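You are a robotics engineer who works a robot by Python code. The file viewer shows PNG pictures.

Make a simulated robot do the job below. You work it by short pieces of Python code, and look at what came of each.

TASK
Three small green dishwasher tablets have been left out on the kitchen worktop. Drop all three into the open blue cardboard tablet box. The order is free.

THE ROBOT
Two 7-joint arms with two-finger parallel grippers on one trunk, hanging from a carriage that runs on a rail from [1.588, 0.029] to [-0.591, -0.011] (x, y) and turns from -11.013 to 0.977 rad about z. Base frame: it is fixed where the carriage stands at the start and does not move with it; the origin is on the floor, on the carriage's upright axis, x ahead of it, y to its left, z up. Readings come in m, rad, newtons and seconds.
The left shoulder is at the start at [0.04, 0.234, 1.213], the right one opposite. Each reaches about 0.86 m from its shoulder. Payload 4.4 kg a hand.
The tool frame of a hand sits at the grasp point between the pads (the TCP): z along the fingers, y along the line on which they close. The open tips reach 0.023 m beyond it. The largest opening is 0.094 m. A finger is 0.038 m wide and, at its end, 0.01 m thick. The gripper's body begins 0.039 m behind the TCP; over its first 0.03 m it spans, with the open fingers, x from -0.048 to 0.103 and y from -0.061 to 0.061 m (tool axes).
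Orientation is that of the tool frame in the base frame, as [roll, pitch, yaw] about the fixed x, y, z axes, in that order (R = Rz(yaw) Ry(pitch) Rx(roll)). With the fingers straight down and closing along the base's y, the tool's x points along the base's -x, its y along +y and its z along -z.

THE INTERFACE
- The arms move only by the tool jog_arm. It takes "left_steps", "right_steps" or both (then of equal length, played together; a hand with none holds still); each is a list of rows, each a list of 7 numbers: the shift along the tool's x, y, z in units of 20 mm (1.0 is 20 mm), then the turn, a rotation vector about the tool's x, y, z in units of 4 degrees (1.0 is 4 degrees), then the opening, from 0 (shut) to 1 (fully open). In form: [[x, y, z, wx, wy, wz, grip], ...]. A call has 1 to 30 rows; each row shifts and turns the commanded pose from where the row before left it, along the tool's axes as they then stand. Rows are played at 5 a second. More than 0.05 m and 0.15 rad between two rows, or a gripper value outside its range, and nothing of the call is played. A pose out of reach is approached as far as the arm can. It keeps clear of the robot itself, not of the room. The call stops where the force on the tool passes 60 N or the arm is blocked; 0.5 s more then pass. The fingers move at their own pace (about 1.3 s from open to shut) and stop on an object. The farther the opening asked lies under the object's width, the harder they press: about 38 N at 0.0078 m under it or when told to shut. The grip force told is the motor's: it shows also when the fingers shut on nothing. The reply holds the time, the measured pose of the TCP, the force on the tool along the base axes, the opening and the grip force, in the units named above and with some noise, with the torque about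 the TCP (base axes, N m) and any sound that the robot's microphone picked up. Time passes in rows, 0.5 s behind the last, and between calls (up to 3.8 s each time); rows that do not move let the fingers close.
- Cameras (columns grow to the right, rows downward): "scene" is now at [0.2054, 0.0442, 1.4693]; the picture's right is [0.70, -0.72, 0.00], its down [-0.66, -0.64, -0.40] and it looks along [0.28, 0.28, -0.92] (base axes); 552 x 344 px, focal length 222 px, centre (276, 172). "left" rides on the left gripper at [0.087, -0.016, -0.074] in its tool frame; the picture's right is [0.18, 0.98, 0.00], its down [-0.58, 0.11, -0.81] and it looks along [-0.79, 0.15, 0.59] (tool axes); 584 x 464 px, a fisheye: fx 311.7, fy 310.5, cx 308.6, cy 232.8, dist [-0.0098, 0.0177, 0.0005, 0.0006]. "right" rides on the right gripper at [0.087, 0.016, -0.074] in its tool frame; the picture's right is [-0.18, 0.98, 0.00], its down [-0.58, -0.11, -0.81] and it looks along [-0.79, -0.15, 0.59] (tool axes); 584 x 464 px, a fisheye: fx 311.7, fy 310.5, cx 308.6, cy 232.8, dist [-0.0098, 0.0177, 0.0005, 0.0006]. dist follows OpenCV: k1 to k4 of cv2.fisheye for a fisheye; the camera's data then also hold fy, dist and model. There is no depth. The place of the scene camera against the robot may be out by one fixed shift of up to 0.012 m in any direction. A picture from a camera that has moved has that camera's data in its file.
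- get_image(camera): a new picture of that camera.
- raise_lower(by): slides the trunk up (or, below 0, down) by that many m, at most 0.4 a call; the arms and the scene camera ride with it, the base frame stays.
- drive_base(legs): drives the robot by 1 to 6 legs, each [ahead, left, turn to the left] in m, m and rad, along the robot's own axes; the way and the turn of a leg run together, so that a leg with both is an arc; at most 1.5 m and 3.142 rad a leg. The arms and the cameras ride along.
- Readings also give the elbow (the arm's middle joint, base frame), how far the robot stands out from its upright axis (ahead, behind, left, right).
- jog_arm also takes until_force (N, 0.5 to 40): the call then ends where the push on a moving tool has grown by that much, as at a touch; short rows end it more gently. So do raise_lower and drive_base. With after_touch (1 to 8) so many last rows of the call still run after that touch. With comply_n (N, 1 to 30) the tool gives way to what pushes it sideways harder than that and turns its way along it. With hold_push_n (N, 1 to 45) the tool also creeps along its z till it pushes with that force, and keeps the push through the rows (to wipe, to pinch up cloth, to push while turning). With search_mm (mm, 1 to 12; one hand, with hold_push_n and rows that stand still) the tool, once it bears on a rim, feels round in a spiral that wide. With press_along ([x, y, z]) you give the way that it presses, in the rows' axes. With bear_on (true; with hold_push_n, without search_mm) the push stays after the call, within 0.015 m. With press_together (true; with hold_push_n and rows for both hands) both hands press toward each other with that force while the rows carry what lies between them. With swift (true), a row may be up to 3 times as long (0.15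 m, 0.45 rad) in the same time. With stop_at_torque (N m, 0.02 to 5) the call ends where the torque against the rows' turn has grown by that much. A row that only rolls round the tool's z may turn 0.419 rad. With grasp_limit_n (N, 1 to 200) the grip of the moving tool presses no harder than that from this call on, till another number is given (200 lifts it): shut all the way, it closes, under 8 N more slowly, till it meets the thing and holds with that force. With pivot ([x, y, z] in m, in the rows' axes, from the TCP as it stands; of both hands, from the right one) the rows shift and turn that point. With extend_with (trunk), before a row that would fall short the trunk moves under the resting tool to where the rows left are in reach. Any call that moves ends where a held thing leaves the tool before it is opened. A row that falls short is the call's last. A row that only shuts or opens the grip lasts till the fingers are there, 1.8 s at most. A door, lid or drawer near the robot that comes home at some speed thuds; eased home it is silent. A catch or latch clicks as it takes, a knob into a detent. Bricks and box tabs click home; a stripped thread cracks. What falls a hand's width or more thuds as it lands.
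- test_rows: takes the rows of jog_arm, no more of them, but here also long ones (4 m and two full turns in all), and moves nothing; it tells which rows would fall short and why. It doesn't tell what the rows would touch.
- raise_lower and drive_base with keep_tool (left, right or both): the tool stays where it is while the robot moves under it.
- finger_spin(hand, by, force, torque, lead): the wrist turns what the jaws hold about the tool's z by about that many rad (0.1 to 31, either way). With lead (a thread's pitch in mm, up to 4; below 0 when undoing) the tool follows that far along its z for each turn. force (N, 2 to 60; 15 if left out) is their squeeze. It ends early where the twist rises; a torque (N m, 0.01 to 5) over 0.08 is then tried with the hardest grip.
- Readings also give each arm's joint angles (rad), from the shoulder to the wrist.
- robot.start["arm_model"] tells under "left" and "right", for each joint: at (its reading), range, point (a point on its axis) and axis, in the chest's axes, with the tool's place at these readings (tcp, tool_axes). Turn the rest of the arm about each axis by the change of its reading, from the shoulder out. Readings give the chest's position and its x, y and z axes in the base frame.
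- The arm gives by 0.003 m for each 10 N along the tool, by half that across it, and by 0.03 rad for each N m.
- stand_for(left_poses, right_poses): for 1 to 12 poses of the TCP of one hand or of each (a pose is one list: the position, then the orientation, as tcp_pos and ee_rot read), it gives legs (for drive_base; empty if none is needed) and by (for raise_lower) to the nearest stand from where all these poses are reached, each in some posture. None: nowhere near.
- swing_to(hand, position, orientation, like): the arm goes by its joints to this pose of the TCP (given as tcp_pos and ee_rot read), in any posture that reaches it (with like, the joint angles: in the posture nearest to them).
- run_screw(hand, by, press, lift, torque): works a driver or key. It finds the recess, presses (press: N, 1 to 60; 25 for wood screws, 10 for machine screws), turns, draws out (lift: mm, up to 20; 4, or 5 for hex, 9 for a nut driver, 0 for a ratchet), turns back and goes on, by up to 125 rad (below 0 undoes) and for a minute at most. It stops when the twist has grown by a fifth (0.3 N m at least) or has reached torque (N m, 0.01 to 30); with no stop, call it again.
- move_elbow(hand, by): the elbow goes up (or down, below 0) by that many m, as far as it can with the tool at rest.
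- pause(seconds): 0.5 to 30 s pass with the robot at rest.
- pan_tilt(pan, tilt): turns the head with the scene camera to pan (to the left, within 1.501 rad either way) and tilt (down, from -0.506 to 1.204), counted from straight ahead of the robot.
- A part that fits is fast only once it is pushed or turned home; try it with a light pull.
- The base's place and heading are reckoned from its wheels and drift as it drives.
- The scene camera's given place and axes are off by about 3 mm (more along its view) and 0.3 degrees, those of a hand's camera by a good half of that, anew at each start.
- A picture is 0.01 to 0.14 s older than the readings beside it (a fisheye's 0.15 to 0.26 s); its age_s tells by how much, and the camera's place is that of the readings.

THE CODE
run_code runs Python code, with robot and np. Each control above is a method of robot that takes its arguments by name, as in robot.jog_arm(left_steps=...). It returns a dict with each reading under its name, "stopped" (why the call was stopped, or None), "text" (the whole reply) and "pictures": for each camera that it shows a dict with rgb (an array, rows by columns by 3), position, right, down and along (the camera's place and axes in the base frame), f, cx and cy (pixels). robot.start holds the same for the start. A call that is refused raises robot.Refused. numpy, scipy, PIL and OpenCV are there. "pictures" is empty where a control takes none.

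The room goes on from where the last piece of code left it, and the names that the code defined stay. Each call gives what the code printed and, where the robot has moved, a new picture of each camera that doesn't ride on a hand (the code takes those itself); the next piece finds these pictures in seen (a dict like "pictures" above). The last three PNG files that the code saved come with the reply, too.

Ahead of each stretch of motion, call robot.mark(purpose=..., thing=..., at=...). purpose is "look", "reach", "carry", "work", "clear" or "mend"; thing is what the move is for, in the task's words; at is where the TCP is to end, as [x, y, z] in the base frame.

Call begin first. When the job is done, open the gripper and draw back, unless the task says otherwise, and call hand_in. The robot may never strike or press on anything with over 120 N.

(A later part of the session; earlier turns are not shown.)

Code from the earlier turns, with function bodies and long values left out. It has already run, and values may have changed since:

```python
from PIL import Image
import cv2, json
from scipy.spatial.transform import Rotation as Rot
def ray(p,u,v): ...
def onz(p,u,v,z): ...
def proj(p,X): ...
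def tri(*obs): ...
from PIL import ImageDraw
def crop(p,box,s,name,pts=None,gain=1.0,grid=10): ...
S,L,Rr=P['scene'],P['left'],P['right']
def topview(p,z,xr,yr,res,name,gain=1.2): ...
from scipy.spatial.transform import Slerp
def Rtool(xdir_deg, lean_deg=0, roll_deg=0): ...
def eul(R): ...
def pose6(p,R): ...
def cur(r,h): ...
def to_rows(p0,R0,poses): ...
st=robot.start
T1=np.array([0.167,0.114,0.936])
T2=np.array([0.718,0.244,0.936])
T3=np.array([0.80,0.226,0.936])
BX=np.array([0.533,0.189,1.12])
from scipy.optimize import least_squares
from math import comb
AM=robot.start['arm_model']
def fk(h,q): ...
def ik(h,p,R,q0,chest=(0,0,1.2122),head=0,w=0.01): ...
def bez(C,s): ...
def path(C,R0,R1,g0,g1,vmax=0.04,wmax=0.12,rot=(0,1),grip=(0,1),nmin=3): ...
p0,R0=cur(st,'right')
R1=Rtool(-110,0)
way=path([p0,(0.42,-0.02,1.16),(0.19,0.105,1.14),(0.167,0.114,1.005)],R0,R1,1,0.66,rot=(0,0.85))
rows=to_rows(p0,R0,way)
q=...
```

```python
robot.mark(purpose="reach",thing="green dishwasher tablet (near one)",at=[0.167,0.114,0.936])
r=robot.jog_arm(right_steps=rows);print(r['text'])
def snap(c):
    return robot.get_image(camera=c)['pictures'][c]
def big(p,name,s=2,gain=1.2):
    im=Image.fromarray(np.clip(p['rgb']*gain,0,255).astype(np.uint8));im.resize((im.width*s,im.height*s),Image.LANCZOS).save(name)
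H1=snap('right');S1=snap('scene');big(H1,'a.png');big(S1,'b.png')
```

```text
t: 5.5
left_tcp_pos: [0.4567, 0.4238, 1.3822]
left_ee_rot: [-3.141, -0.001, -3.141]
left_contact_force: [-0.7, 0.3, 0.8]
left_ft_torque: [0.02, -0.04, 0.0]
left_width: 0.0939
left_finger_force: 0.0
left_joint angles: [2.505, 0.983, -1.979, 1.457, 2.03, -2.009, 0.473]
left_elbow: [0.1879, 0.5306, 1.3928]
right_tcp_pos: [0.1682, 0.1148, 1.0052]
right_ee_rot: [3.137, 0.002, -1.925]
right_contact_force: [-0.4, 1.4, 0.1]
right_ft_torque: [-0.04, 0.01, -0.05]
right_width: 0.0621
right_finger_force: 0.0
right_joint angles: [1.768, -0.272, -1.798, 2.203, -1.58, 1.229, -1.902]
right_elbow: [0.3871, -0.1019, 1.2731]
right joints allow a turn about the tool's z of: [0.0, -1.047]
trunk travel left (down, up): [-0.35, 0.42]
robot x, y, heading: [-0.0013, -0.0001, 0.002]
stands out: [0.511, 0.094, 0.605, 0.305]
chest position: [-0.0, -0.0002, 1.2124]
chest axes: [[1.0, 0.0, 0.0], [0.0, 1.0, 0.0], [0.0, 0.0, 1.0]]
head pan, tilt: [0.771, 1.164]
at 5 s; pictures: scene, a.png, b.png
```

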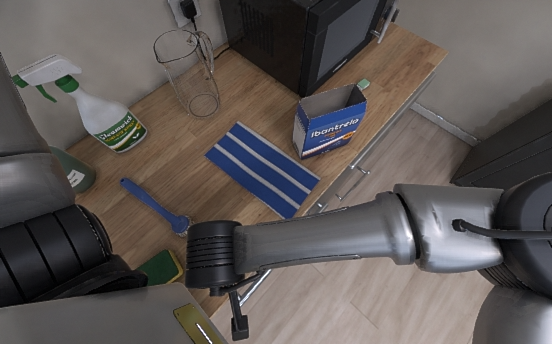

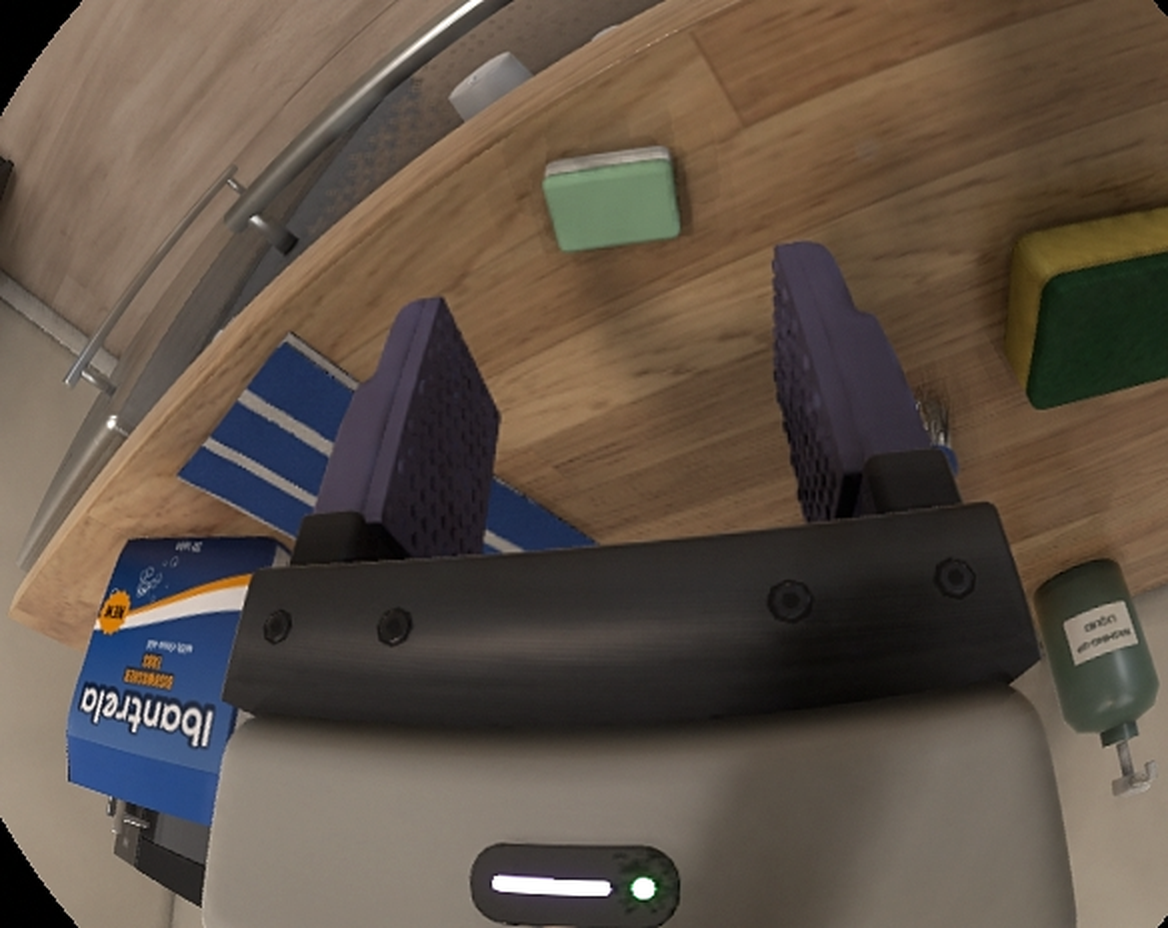

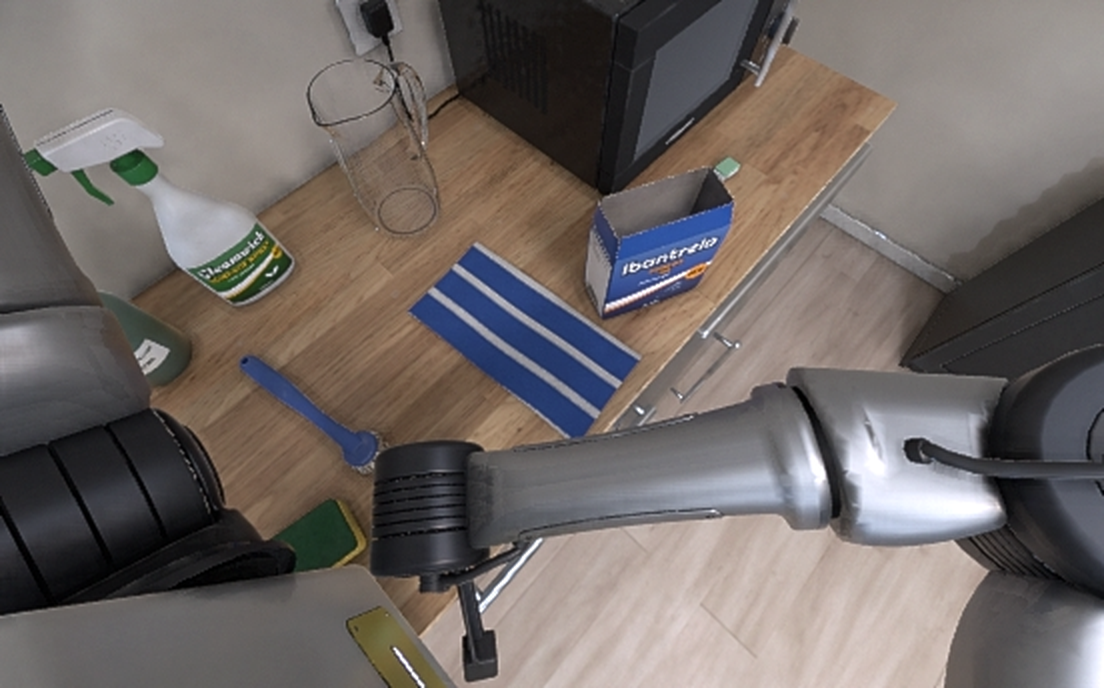

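```python
crop(H1,(260,60,355,140),11,'a.png',gain=1.2)
crop(H1,(0,150,160,420),4,'b.png',gain=1.4)
crop(S,(195,110,345,230),7,'c.png',gain=1.2)
print({k:v for k,v in H1.items() if k!='rgb'})
```

```text
{'position': array([0.1236, 0.038 , 1.0806]), 'right': array([-0.8586,  0.5126,  0.0038]), 'down': array([0.3056, 0.5061, 0.8065]), 'along': array([ 0.4116,  0.6936, -0.5912]), 'f': 311.7, 'cx': 308.6, 'cy': 232.8, 'fy': 310.5, 'dist': array([-0.0098,  0.0177,  0.0005,  0.0006]), 'model': 'fisheye', 'age_s': 0.224}
at 5 s; pictures: a.png, b.png, c.png
```

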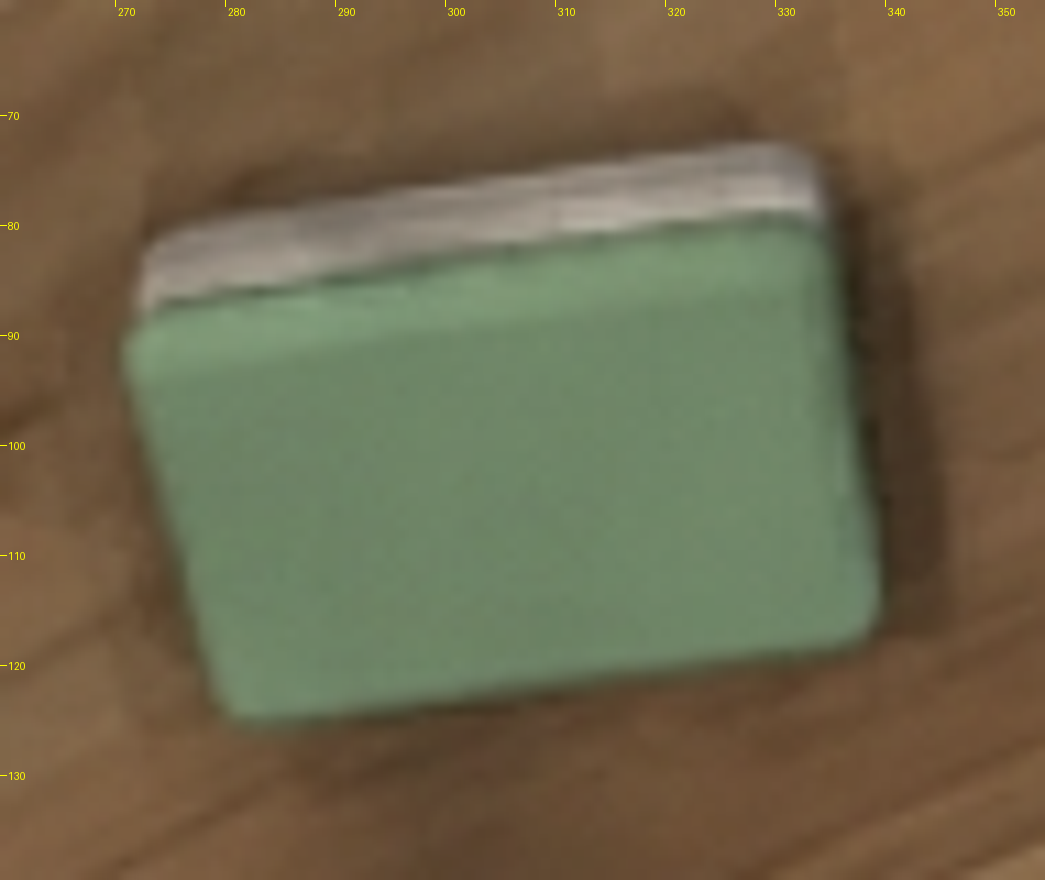

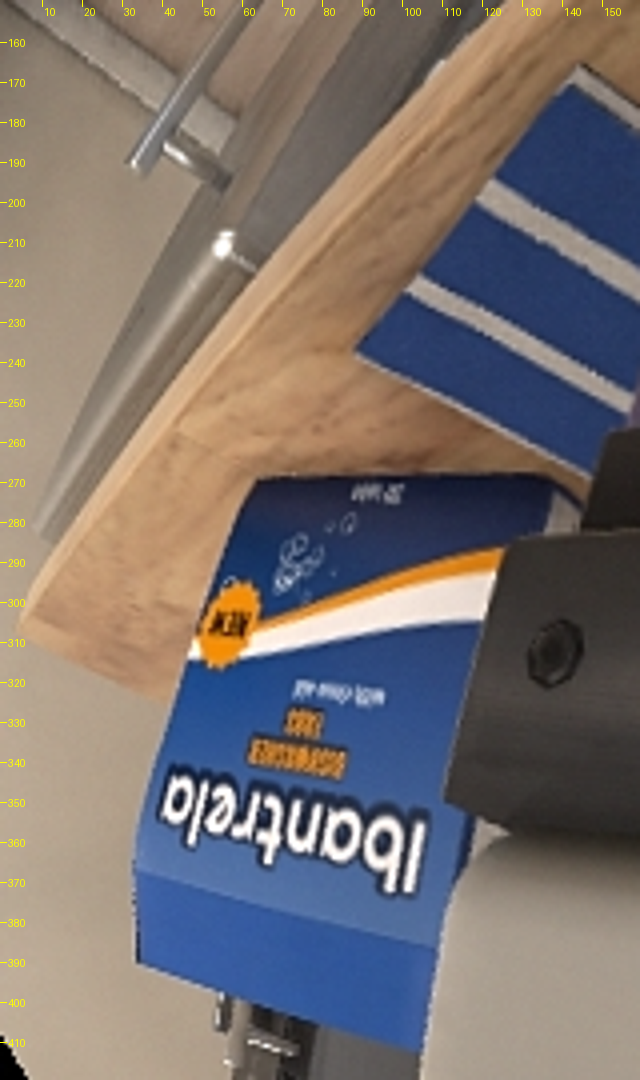

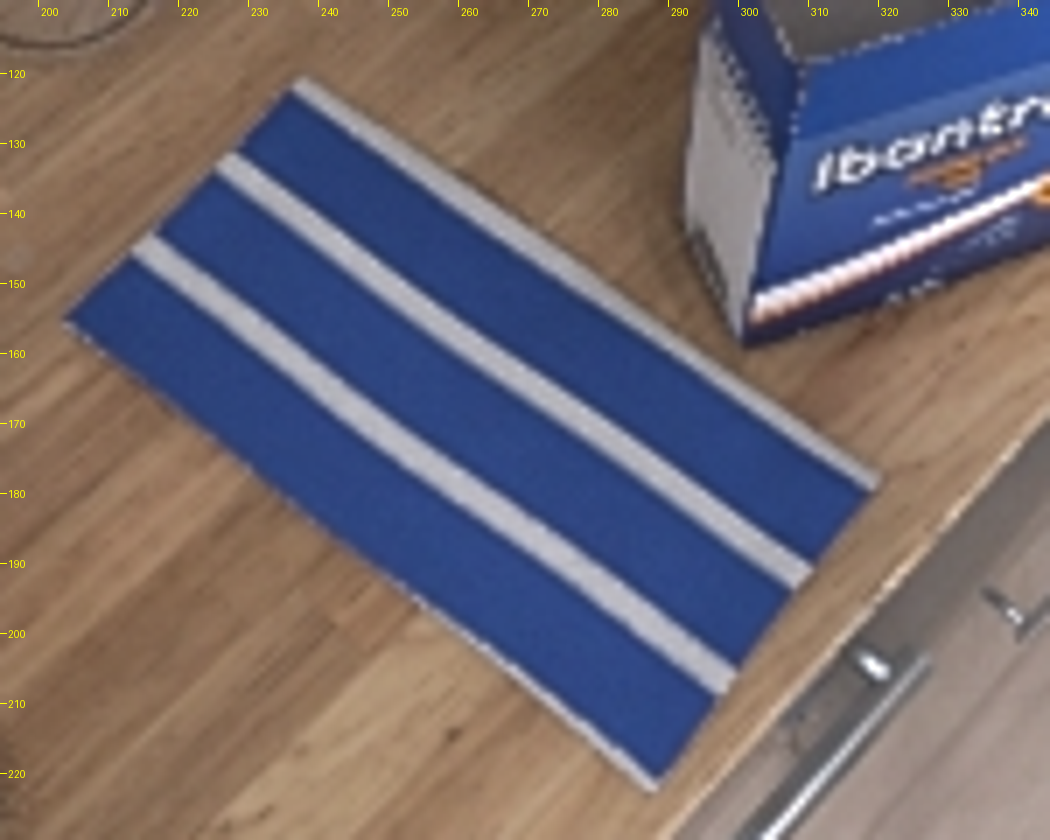

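```python
for n,o in {'cloth1':((S,288,222.5),(H1,144,165)),'cloth2':((S,320.5,178.5),(H1,88,237.5)),'boxDbot':((S,348,143),(H1,63,269),(Rr,411.5,50)),'boxDbot RH':((H1,63,269),(Rr,411.5,50)),'boxAbot':((S,301,159),(H1,137,269)),
 'boxDtop':((H1,33.5,390),(Rr,448,91),(L,96.5,94.5)),'far':((H1,4,306),(Rr,395,227)),'far3':((H1,4,306),(S,447,52)),
 'c1':((S,233.3,256),(H1,340.5,117.5)),'c2':((S,247.3,249),(H1,279.5,126)),'c3':((S,252,260),(H1,270.5,94.5)),'c4':((S,237.6,266.5),(H1,335.5,85.5))}.items():
    print(n,tri(*o))
for z in (0.92,0.925,0.93):
    c=np.array([onz(H1,*uv,z) for uv in ((340.5,117.5),(279.5,126),(270.5,94.5),(335.5,85.5))])
    print(z,c.mean(0),np.linalg.norm(c-np.roll(c,1,0),axis=1),np.degrees(np.arctan2(*(c[1]-c[0]+c[2]-c[3])[1::-1])))
    e=onz(H1,303,89.5,z);o,d=ray(H1,303,75.5);t=np.linalg.norm((e-o)[:2])/np.linalg.norm(d[:2]);print(' thickness',z-(o+t*d)[2])
print([onz(H1,u,v,0.91) for u,v in ((335,17),(240,70),(143,148))])
```

```text
cloth1 (array([0.3002, 0.0939, 0.9154]), [0.0008283287012716917, 0.0008283287012716815])
cloth2 (array([0.4447, 0.1115, 0.919 ]), [7.36216309353216e-05, 7.362163093523458e-05])
boxDbot (array([0.5848, 0.1262, 0.9159]), [0.0013636947653795331, 0.0008006183685166893, 0.0016913233936595349])
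boxDbot RH (array([0.5841, 0.1266, 0.9158]), [0.0011065911385825572, 0.001106591138582475])
boxAbot (array([0.4532, 0.1873, 0.9168]), [0.0005883426225560591, 0.0005883426225559526])
boxDtop (array([0.5836, 0.1356, 1.0908]), [0.00034427693190247264, 0.002011157755333564, 0.0020417127849775077])
far (array([1.1438, 0.0987, 0.9092]), [0.0004987978026055337, 0.0004987978026055489])
far3 (array([1.1399, 0.0986, 0.9098]), [0.0006825468718287382, 0.000682546871828781])
c1 (array([0.1562, 0.1307, 0.9291]), [0.0009113006240589917, 0.0009113006240590023])
c2 (array([0.1889, 0.1183, 0.9295]), [0.0014008014208996896, 0.001400801420899775])
c3 (array([0.1795, 0.0941, 0.9362]), [0.0003233052291973232, 0.00032330522919736077])
c4 (array([0.1484, 0.1069, 0.9364]), [6.140645783743507e-05, 6.140645783747029e-05])
0.92 [0.1724 0.1183 0.92  ] [0.0223 0.0374 0.0229 0.037 ] -21.646393857929105
 thickness 0.019522851122840912
0.925 [0.1709 0.1158 0.925 ] [0.0216 0.0363 0.0222 0.0359] -21.64639385792912
 thickness 0.01891504131204269
0.93 [0.1694 0.1133 0.93  ] [0.0209 0.0351 0.0214 0.0347] -21.646393857929105
 thickness 0.01830723150124436
[array([0.1328, 0.0814, 0.91  ]), array([0.1945, 0.0808, 0.91  ]), array([0.2926, 0.0835, 0.91  ])]
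at 5 s; pictures: none, as the robot has not moved
```

```python
p0,R0=cur(r,'right')
G1=np.array([0.1687,0.1125,0.942]);R1=Rtool(-111.5,0)
way=path([p0,G1+[0,0,0.03],G1],R0,R1,0.66,0.62,vmax=0.018)
way+=[(G1,R1,0.62),(G1,R1,0.0)]
robot.mark(purpose="reach",thing="green dishwasher tablet (near one)",at=[float(v) for v in G1])
r=robot.jog_arm(right_steps=to_rows(p0,R0,way),grasp_limit_n=15);print(r['text'])
H2=snap('right');big(H2,'a.png')
```

```text
t: 10.4
left_tcp_pos: [0.4564, 0.424, 1.3821]
left_ee_rot: [-3.141, -0.001, -3.141]
left_contact_force: [1.0, 0.4, 0.1]
left_mean force: [-0.07, -0.05, -0.05]
left_ft_torque: [0.02, -0.06, 0.02]
left_width: 0.0939
left_finger_force: 0.0
left_joint angles: [2.503, 0.988, -1.981, 1.468, 2.028, -2.004, 0.476]
left_elbow: [0.1876, 0.531, 1.3957]
right_tcp_pos: [0.1697, 0.1124, 0.9482]
right_ee_rot: [3.136, 0.006, -1.936]
right_contact_force: [-4.2, -1.0, 15.2]
right_mean force: [-3.09, 0.57, 15.2]
right_ft_torque: [0.2, 0.11, 0.03]
right_width: 0.0002
right_finger_force: 2.1
right_joint angles: [1.625, -0.29, -1.936, 2.169, -1.754, 1.222, -1.864]
right_elbow: [0.3899, -0.097, 1.2237]
right joints allow a turn about the tool's z of: [5.061, -1.047]
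trunk travel left (down, up): [-0.35, 0.42]
robot x, y, heading: [-0.0013, -0.0001, 0.002]
stands out: [0.511, 0.094, 0.607, 0.305]
chest position: [0.0003, -0.0001, 1.2167]
chest axes: [[1.0, 0.0, -0.0003], [0.0, 1.0, 0.0002], [0.0003, -0.0002, 1.0]]
head pan, tilt: [0.771, 1.164]
at 10 s; pictures: scene, a.png
```

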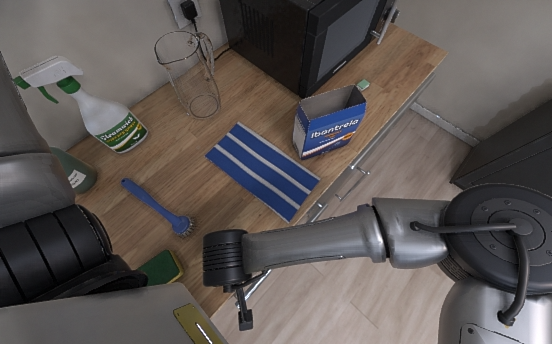

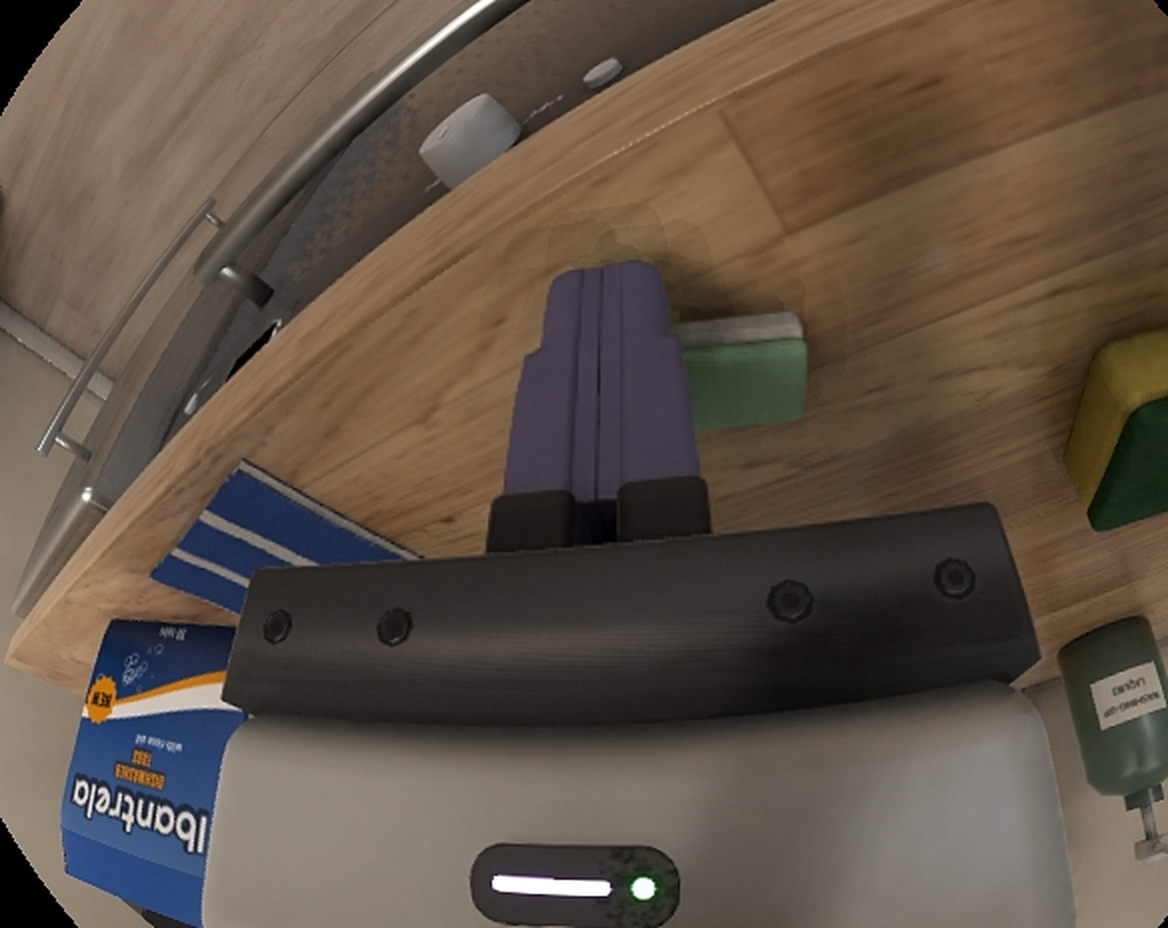

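```python
crop(H2,(255,110,425,240),7,'a.png',gain=1.3)
for n,o in {'joint':((H1,346,17),(H2,361,55)),'knot':((H1,433,76),(H2,472,127)),'cloth1':((H1,144,165),(H2,121,230)),'cloth1S':((S,288,222.5),(H2,121,230)),'cloth2S':((S,320.5,178.5),(H2,75,288))}.items():
    print(n,tri(*o))
print('expected centre',proj(H2,[0.1687,0.1125,0.93]),'tcp',proj(H2,r['right_tcp_pos']))
p,R=cur(r,'right')
for x in (-0.019,-0.01,0,0.01,0.019): print(x,proj(H2,p+R@[x,0,0.023]))
print(r['stopped'],len(way))
print(np.array(to_rows(p0,R0,way)))
```

```text
joint (array([0.1281, 0.0844, 0.9091]), [0.000334459626820486, 0.0003344596268204654])
knot (array([0.0951, 0.1436, 0.9031]), [0.0004447214431155972, 0.00044472144311555556])
cloth1 (array([0.3022, 0.0947, 0.9134]), [0.0009853784248672894, 0.000985378424867218])
cloth1S (array([0.3001, 0.0949, 0.9144]), [0.00012714822907464526, 0.0001271482290746585])
cloth2S (array([0.4451, 0.1129, 0.9176]), [0.0013079529974012166, 0.0013079529974011964])
expected centre [308.0498 179.1049] tcp [305.899  214.5765]
-0.019 [314.1038 201.9429]
-0.01 [310.5445 188.5148]
0 [306.1613 172.0746]
0.01 [301.279  153.8857]
0.019 [296.4188 135.9064]
None 7
[[ 0.0199 -0.0138  0.3365  0.007   0.003   0.0322  0.6557]
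 [ 0.0401 -0.0282  0.8209  0.0172  0.0073  0.0784  0.6453]
 [ 0.028  -0.0199  0.8427  0.0176  0.0075  0.0804  0.6347]
 [ 0.0135 -0.0099  0.8222  0.0172  0.0073  0.0784  0.6243]
 [ 0.0013 -0.001   0.3374  0.007   0.003   0.0322  0.62  ]
 [ 0.      0.      0.      0.     -0.     -0.      0.62  ]
 [ 0.      0.      0.      0.      0.      0.      0.    ]]
at 10 s; pictures: a.png
```

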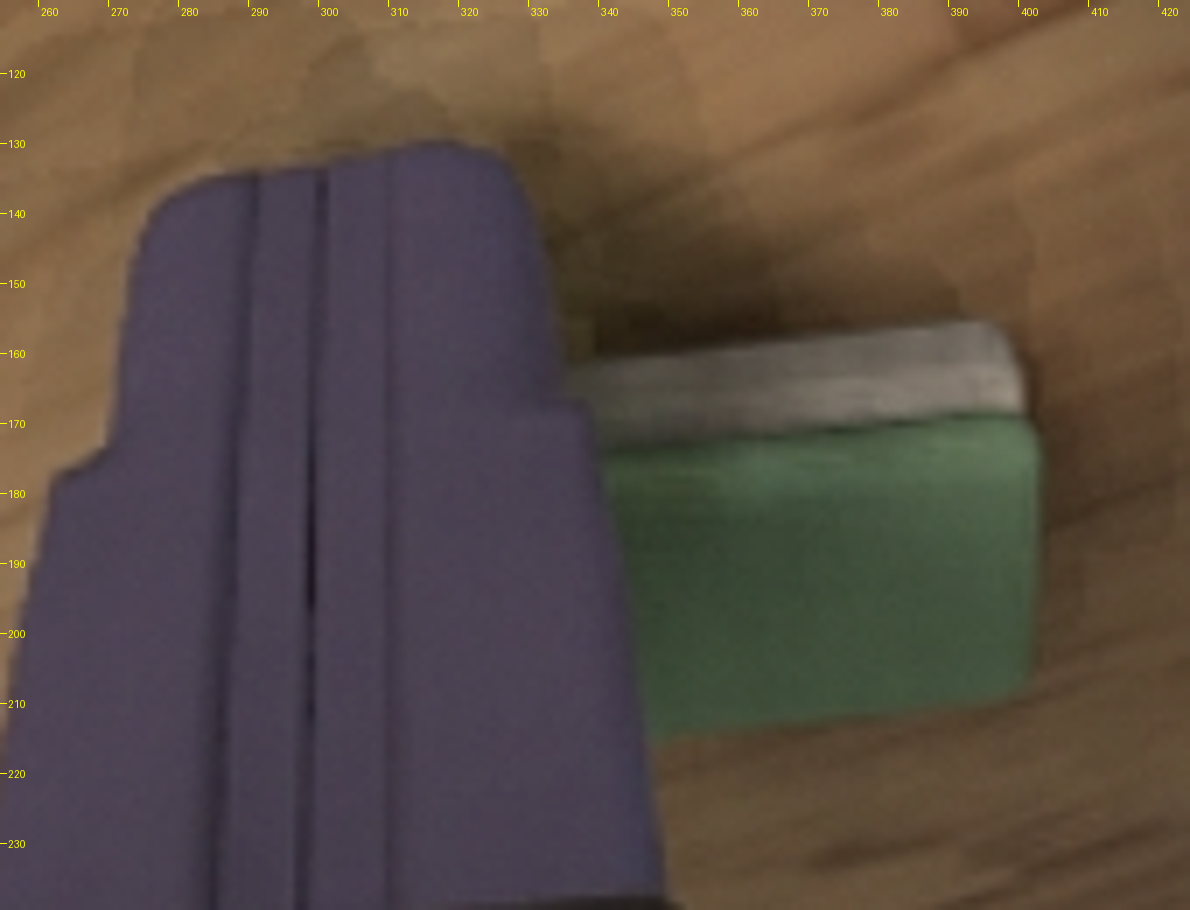

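```python
def tv(p,z,xr,yr,res):
    xs=np.arange(xr[0],xr[1],res);ys=np.arange(yr[1],yr[0],-res)
    X,Y=np.meshgrid(xs,ys)
    W=np.stack([X,Y,np.full_like(X,z)],-1)-np.array(p['position'])
    x,y,zz=W@np.array(p['right']),W@np.array(p['down']),W@np.array(p['along'])
    if p.get('model')=='fisheye':
        r_=np.hypot(x,y)+1e-12; t=np.arctan2(r_,zz); k=p['dist']
        td=t*(1+k[0]*t**2+k[1]*t**4+k[2]*t**6+k[3]*t**8)
        u=p['cx']+p['f']*td*x/r_; v=p['cy']+p['fy']*td*y/r_
    else:
        u=p['cx']+p['f']*x/zz; v=p['cy']+p['f']*y/zz
    g=cv2.cvtColor(p['rgb'],cv2.COLOR_RGB2GRAY).astype(np.float32)
    a=cv2.remap(g,u.astype(np.float32),v.astype(np.float32),cv2.INTER_CUBIC)
    return cv2.GaussianBlur(a,(0,0),1)-cv2.GaussianBlur(a,(0,0),8)
def zfit(A,B,xr,yr,res=0.0005,zs=np.arange(0.895,0.93,0.001)):
    sc=[np.corrcoef(tv(A,z,xr,yr,res).ravel(),tv(B,z,xr,yr,res).ravel())[0,1] for z in zs]
    return round(zs[int(np.argmax(sc))],4),round(max(sc),3)
print(zfit(H1,H2,(0.06,0.125),(0.085,0.16)),zfit(H1,H2,(0.205,0.27),(0.085,0.125)),zfit(H1,H2,(0.03,0.1),(0.085,0.12)))
for z in (0.92,0.925,0.93):
    print(z,[ (R.T@(onz(H2,u,v,z)-p)).round(4) for u,v in ((403,180),(401.5,208),(349,215.5),(342,185))])
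print([(R.T@(onz(H2,u,v,0.909)-p)).round(4) for u,v in ((398,155),(340,161))])
a=topview(H1,0.925,(0.11,0.21),(0.07,0.16),0.0002,None);b=topview(H2,0.925,(0.11,0.21),(0.07,0.16),0.0002,None)
im=Image.new('RGB',(a.width*2,a.height));im.paste(a,(0,0));im.paste(b,(a.width,0));im.save('a.png')
crop(H1,(170,110,450,290),4,'b.png',gain=1.6,grid=20)
```

```text
(np.float64(0.908), np.float64(0.322)) (np.float64(0.912), np.float64(0.542)) (np.float64(0.907), np.float64(0.095))
0.92 [array([-0.017 ,  0.0421,  0.0285]), array([-0.0374,  0.0422,  0.0287]), array([-0.0386,  0.0148,  0.0285]), array([-0.0157,  0.0136,  0.0284])]
0.925 [array([-0.0119,  0.0409,  0.0235]), array([-0.0313,  0.041 ,  0.0236]), array([-0.0324,  0.015 ,  0.0235]), array([-0.0106,  0.0138,  0.0233])]
0.93 [array([-0.0068,  0.0396,  0.0185]), array([-0.0251,  0.0397,  0.0186]), array([-0.0262,  0.0151,  0.0184]), array([-0.0055,  0.014 ,  0.0183])]
[array([-0.011 ,  0.0418,  0.0395]), array([-0.0105,  0.0141,  0.0393])]
at 10 s; pictures: a.png, b.png
```

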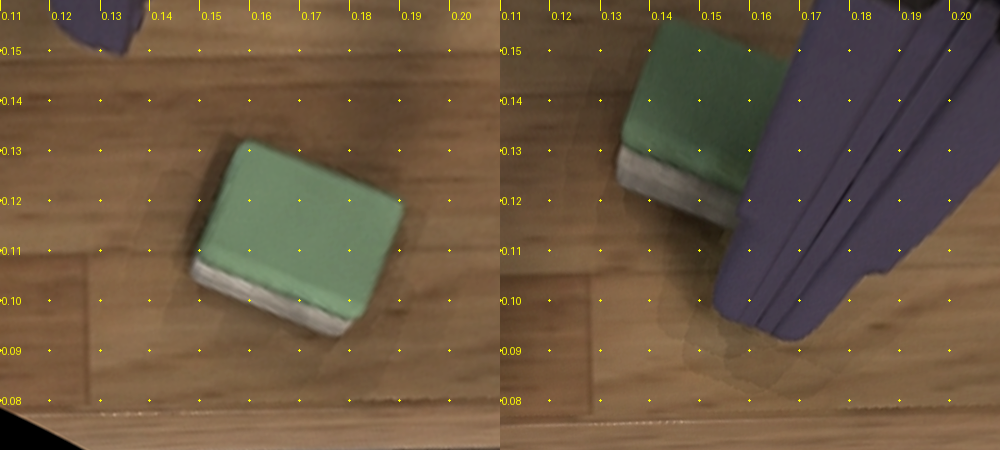

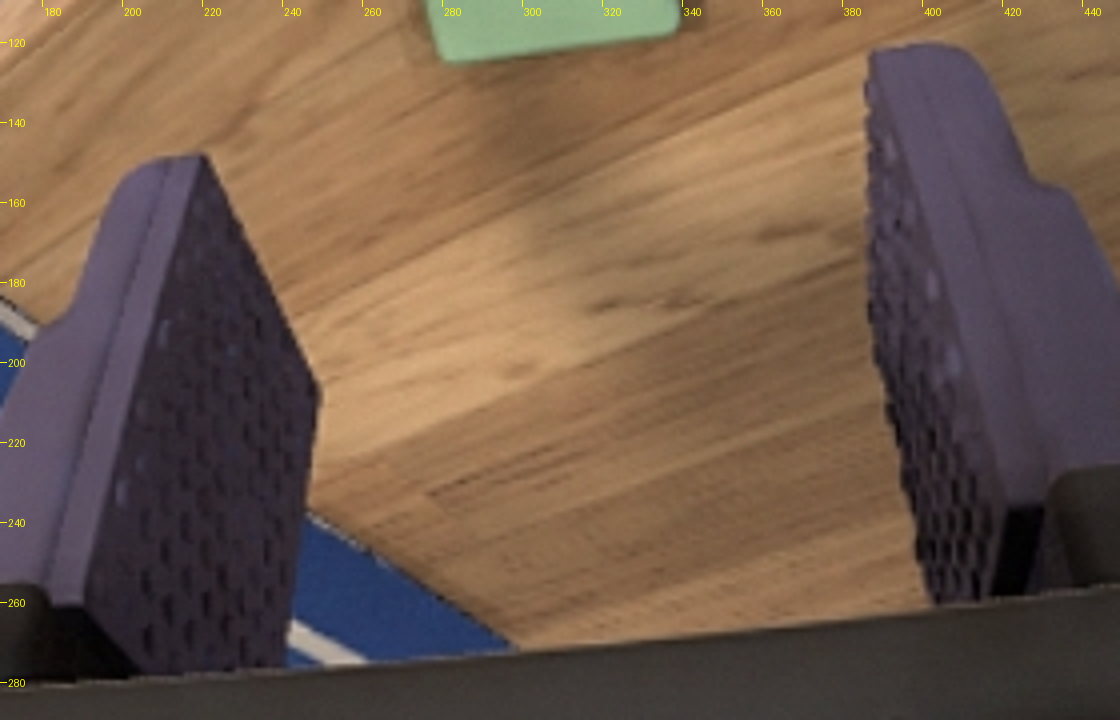

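```python
p0,R0=cur(r,'right')
G1=np.array([0.1555,0.1397,0.936]);R1=Rtool(-111,0)
hov=G1+[0,0,0.028]
way=[(p0+[0,0,0.006],R0,0.0),(p0+[0,0,0.015],R0,0.0)]
way+=path([p0+[0,0,0.015],p0+[0,0,0.028],hov+[0,0,0.008],hov],R0,R1,0.0,0.72,vmax=0.012,grip=(0,0.6),nmin=5)
rows=to_rows(p0,R0,way)
print(robot.test_rows(right_steps=rows+[[0,0,1.4,0,0,0,0.72]])['text'])
robot.mark(purpose="mend",thing="green dishwasher tablet (near one)",at=[float(v) for v in G1])
r=robot.jog_arm(right_steps=rows);print(r['text'])
H3=snap('right');big(H3,'a.png')
topview(H3,0.925,(0.11,0.21),(0.09,0.18),0.0002,'b.png')
```

```text
right hand would fall short: row 6 (row 6: the arm would meet the robot's body; short by 0.01 m and 0.0 rad; another posture of the arm reaches the last pose; with extend_with the robot looks for a place from which the rows are in reach)
t: 12.0
left_tcp_pos: [0.4567, 0.4237, 1.3823]
left_ee_rot: [-3.141, -0.001, -3.141]
left_contact_force: [-0.4, -0.3, 0.1]
left_ft_torque: [-0.02, -0.01, 0.0]
left_width: 0.0939
left_finger_force: 0.0
left_joint angles: [2.503, 0.986, -1.981, 1.466, 2.028, -2.004, 0.476]
left_elbow: [0.1876, 0.531, 1.3957]
right_tcp_pos: [0.1587, 0.1307, 0.9635]
right_ee_rot: [-3.134, -0.009, -1.942]
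right_contact_force: [-0.4, 0.4, -0.2]
right_ft_torque: [-0.01, -0.03, 0.0]
right_width: 0.0679
right_finger_force: 0.1
right_joint angles: [1.646, -0.342, -1.88, 2.131, -1.688, 1.26, -1.864]
right_elbow: [0.382, -0.0835, 1.2341]
right hand out of reach, approached as far as the arm can: row 6 (row 6: the arm would meet the robot's body; short by 0.009 m and 0.0 rad)
right joints allow a turn about the tool's z of: [0.0, -1.047]
trunk travel left (down, up): [-0.35, 0.42]
robot x, y, heading: [-0.0013, -0.0001, 0.002]
stands out: [0.511, 0.094, 0.606, 0.308]
chest position: [0.0006, -0.0003, 1.2167]
chest axes: [[1.0, 0.0, 0.0], [0.0, 1.0, 0.0], [0.0, 0.0, 1.0]]
head pan, tilt: [0.771, 1.164]
at 12 s; pictures: scene, a.png, b.png
```

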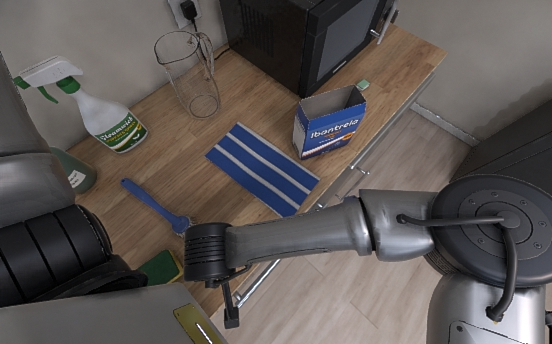

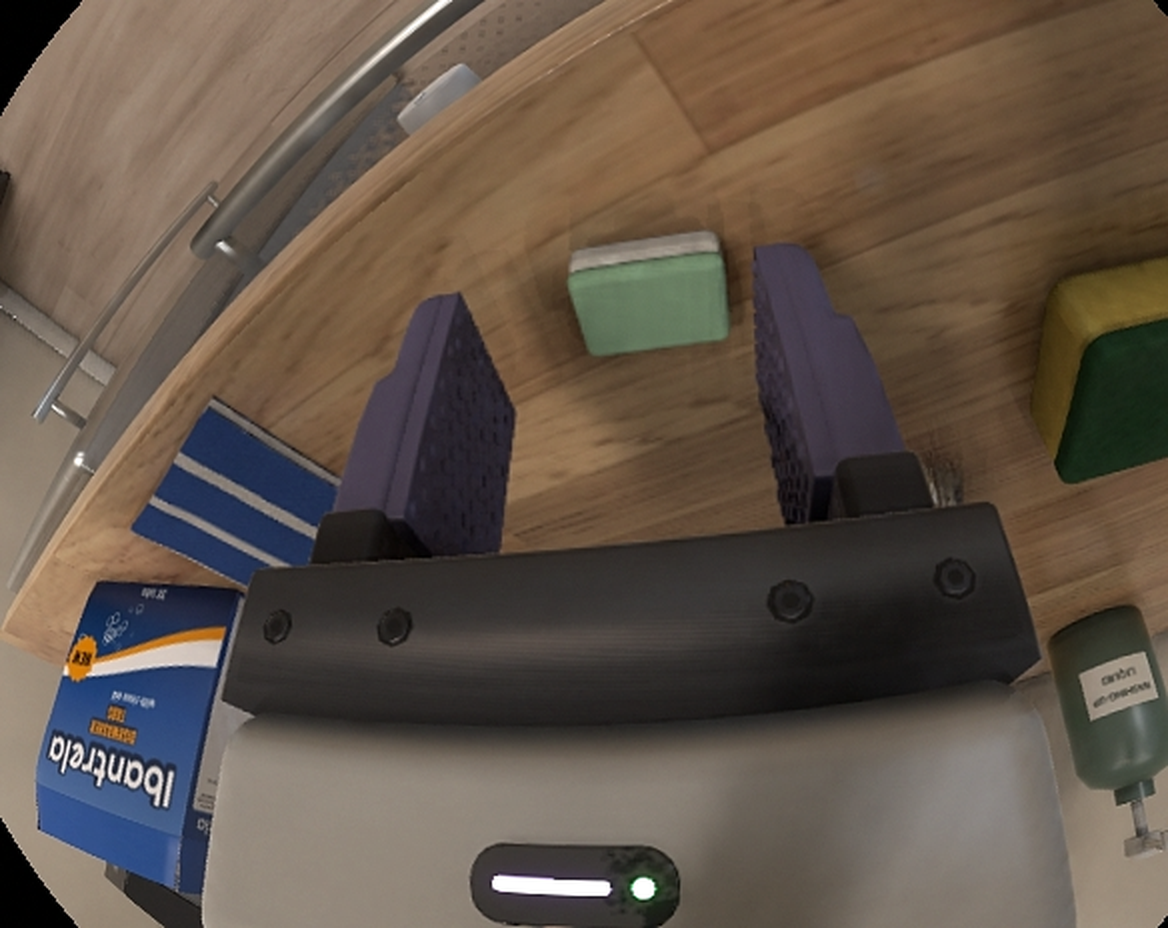

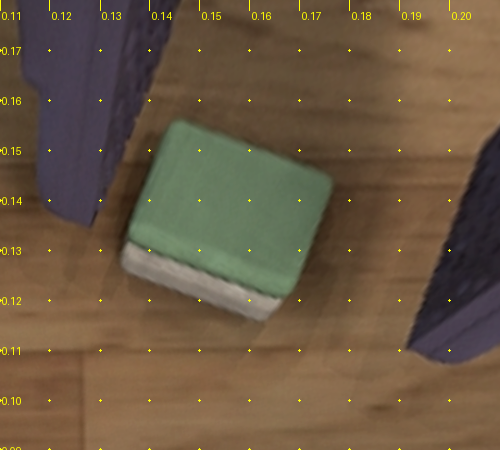

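```python
p0,R0=cur(r,'right')
for G in ([0.1565,0.1385,0.936],[0.1565,0.134,0.936],[0.159,0.132,0.936]):
  for lean,roll in ((0,0),(4,0),(8,0),(0,3),(0,-3),(4,3),(4,-3)):
    R1=Rtool(-111,lean,roll)
    way=path([p0,np.array(G)+[0,0,0.018],G],R0,R1,0.72,0.72,vmax=0.01,nmin=4)
    print(G,lean,roll,R1[:,2].round(2),robot.test_rows(right_steps=to_rows(p0,R0,way))['text'][:130])
```

```text
[0.1565, 0.1385, 0.936] 0 0 [ 0.  0. -1.] every row is in reach
[0.1565, 0.1385, 0.936] 4 0 [ 0.02  0.07 -1.  ] every row is in reach
[0.1565, 0.1385, 0.936] 8 0 [ 0.05  0.13 -0.99] every row is in reach
[0.1565, 0.1385, 0.936] 0 3 [ 0.05 -0.02 -1.  ] every row is in reach
[0.1565, 0.1385, 0.936] 0 -3 [-0.05  0.02 -1.  ] every row is in reach
[0.1565, 0.1385, 0.936] 4 3 [ 0.07  0.05 -1.  ] every row is in reach
[0.1565, 0.1385, 0.936] 4 -3 [-0.02  0.08 -1.  ] every row is in reach
[0.1565, 0.134, 0.936] 0 0 [ 0.  0. -1.] every row is in reach
[0.1565, 0.134, 0.936] 4 0 [ 0.02  0.07 -1.  ] every row is in reach
[0.1565, 0.134, 0.936] 8 0 [ 0.05  0.13 -0.99] every row is in reach
[0.1565, 0.134, 0.936] 0 3 [ 0.05 -0.02 -1.  ] every row is in reach
[0.1565, 0.134, 0.936] 0 -3 [-0.05  0.02 -1.  ] every row is in reach
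[0.1565, 0.134, 0.936] 4 3 [ 0.07  0.05 -1.  ] every row is in reach
[0.1565, 0.134, 0.936] 4 -3 [-0.02  0.08 -1.  ] every row is in reach
[0.159, 0.132, 0.936] 0 0 [ 0.  0. -1.] every row is in reach
[0.159, 0.132, 0.936] 4 0 [ 0.02  0.07 -1.  ] every row is in reach
[0.159, 0.132, 0.936] 8 0 [ 0.05  0.13 -0.99] every row is in reach
[0.159, 0.132, 0.936] 0 3 [ 0.05 -0.02 -1.  ] every row is in reach
[0.159, 0.132, 0.936] 0 -3 [-0.05  0.02 -1.  ] every row is in reach
[0.159, 0.132, 0.936] 4 3 [ 0.07  0.05 -1.  ] every row is in reach
[0.159, 0.132, 0.936] 4 -3 [-0.02  0.08 -1.  ] every row is in reach
at 12 s; pictures: scene
```

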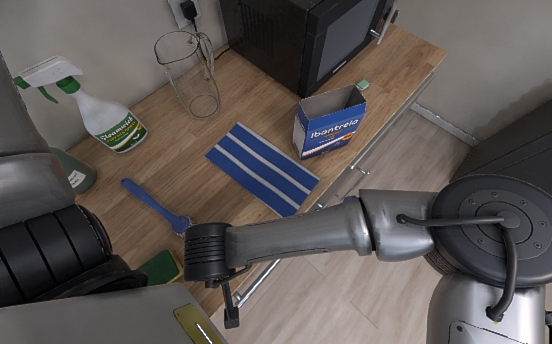

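```python
p0,R0=cur(r,'right')
G1=np.array([0.156,0.1365,0.9375]);R1=Rtool(-111,4)
way=path([p0,G1+[0,0,0.018],G1],R0,R1,0.72,0.72,vmax=0.01,nmin=4)
robot.mark(purpose="mend",thing="green dishwasher tablet (near one)",at=[float(v) for v in G1])
r=robot.jog_arm(right_steps=to_rows(p0,R0,way),until_force=6)
def brief(r,h='right'):
    print('t',r['t'],'stopped',r['stopped'])
    for l in r['text'].split('\n'):
        if not l.startswith('left') and not l.startswith('t:') and not l.startswith('chest axes'): print(l)
brief(r)
H4=snap('right');big(H4,'a.png')
```

```text
t 13.6 stopped None
right_tcp_pos: [0.1564, 0.1363, 0.9372]
right_ee_rot: [3.14, 0.071, -1.942]
right_contact_force: [0.2, 0.3, 0.8]
right_ft_torque: [-0.03, 0.01, 0.02]
right_width: 0.0679
right_finger_force: 0.1
right_joint angles: [1.543, -0.333, -1.936, 2.133, -1.861, 1.269, -1.82]
right_elbow: [0.3838, -0.0843, 1.1981]
right joints allow a turn about the tool's z of: [5.061, -1.222]
trunk travel left (down, up): [-0.35, 0.42]
robot x, y, heading: [-0.0013, -0.0001, 0.002]
stands out: [0.511, 0.094, 0.607, 0.307]
chest position: [0.0, 0.0016, 1.2183]
head pan, tilt: [0.771, 1.164]
at 14 s; pictures: scene, a.png
```

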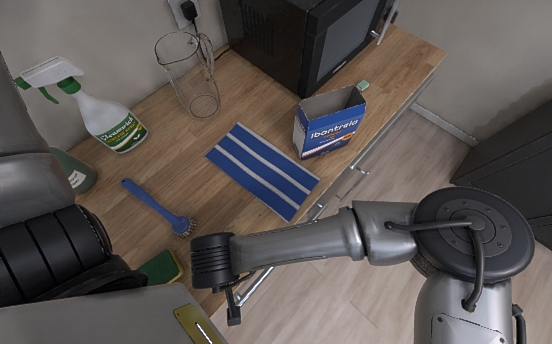

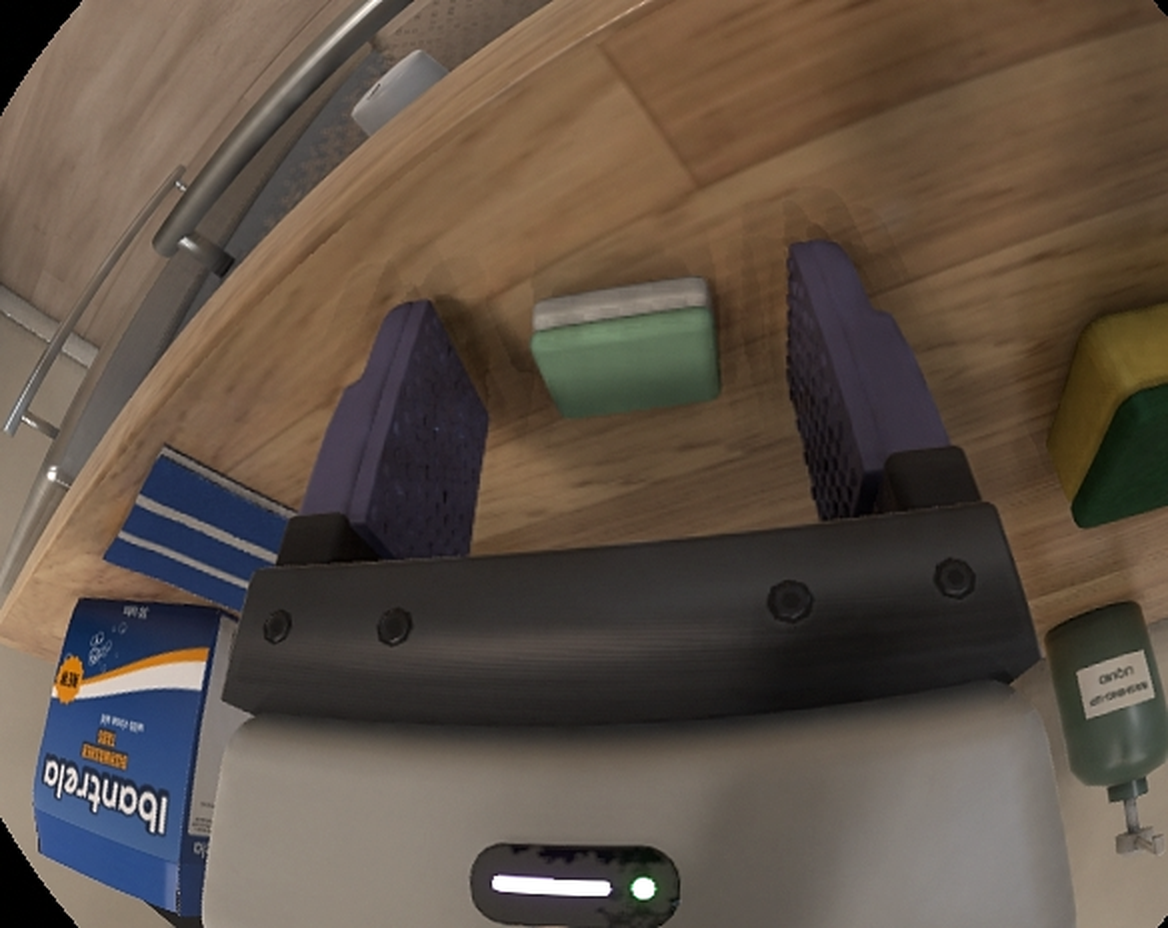

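```python
r=robot.jog_arm(right_steps=[[0,0,0,0,0,0,0.0]],grasp_limit_n=15);brief(r)
H5=snap('right');big(H5,'a.png')
```

```text
t 15.7 stopped None
right_tcp_pos: [0.1567, 0.1365, 0.9375]
right_ee_rot: [3.14, 0.071, -1.942]
right_contact_force: [-0.4, -0.1, 0.0]
right_mean force: [-0.07, -0.1, 0.02]
right_ft_torque: [0.01, 0.01, 0.0]
right_width: 0.0355
right_finger_force: 13.4
right_joint angles: [1.543, -0.333, -1.934, 2.133, -1.859, 1.269, -1.82]
right_elbow: [0.3849, -0.0845, 1.1976]
right joints allow a turn about the tool's z of: [5.061, -1.222]
trunk travel left (down, up): [-0.355, 0.415]
robot x, y, heading: [-0.0013, -0.0001, 0.002]
stands out: [0.511, 0.094, 0.607, 0.307]
chest position: [0.0001, 0.0016, 1.2183]
head pan, tilt: [0.771, 1.164]
at 16 s; pictures: scene, a.png
```

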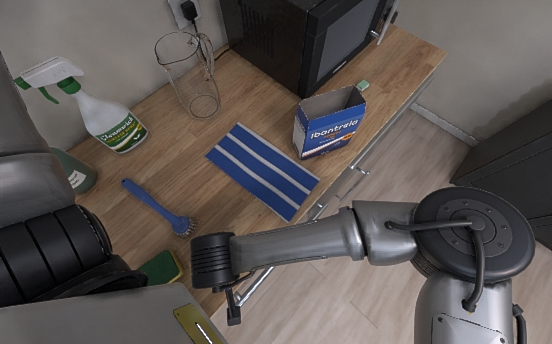

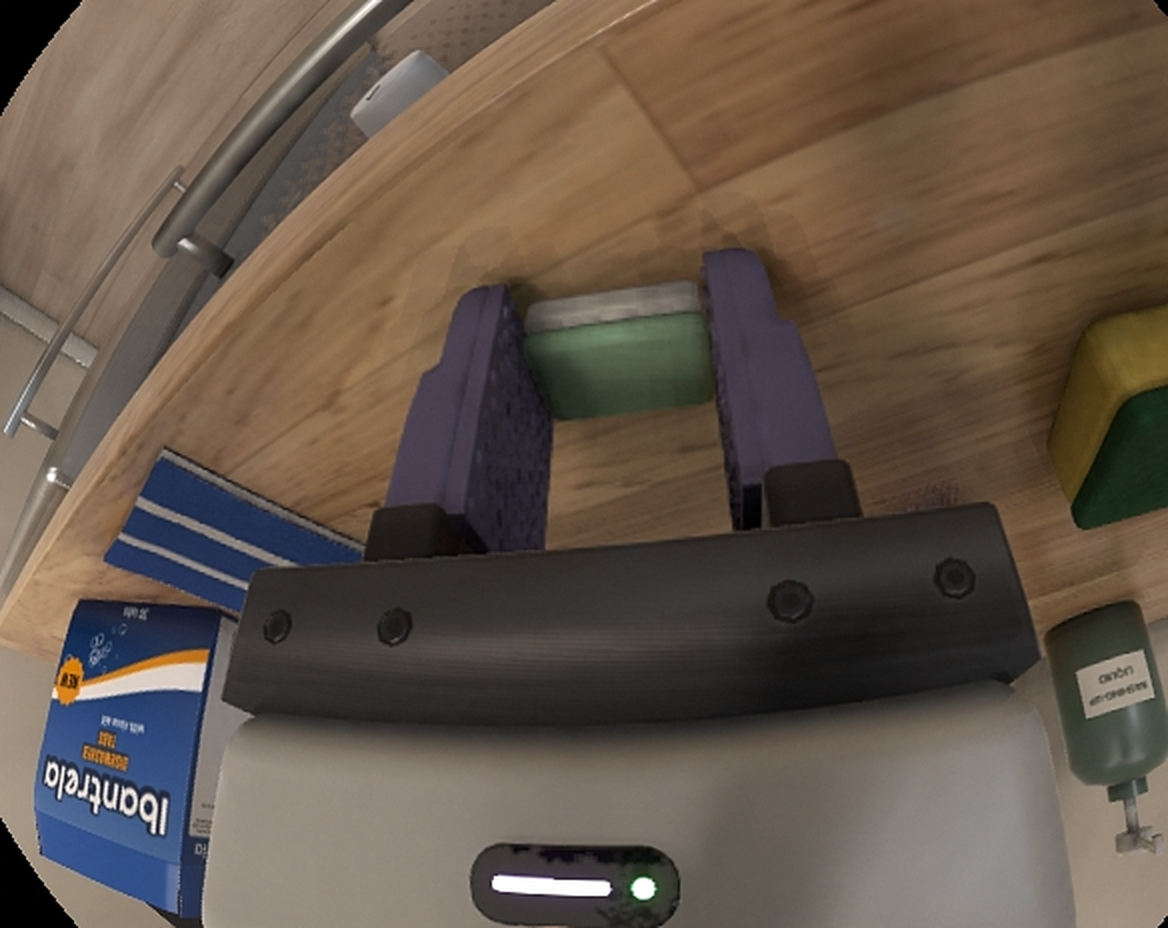

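```python
robot.mark(purpose="look",thing="wall above the worktop, the way to the tablet box",at=[float(v) for v in r['right_tcp_pos']])
r=robot.pan_tilt(pan=0.771,tilt=0.05);brief(r)
S2=snap('scene');big(S2,'a.png')
```

```text
t 17.5 stopped None
right_tcp_pos: [0.1567, 0.1365, 0.9375]
right_ee_rot: [3.14, 0.071, -1.942]
right_contact_force: [0.6, -0.1, 0.1]
right_ft_torque: [-0.02, 0.01, -0.03]
right_width: 0.0354
right_finger_force: 13.3
right_joint angles: [1.543, -0.333, -1.934, 2.133, -1.859, 1.269, -1.82]
right_elbow: [0.3849, -0.0845, 1.1976]
trunk travel left (down, up): [-0.355, 0.415]
robot x, y, heading: [-0.0013, -0.0001, 0.002]
stands out: [0.511, 0.094, 0.607, 0.307]
chest position: [0.0001, 0.0016, 1.2183]
head pan, tilt: [0.771, 0.052]
at 17 s; pictures: scene, a.png
```

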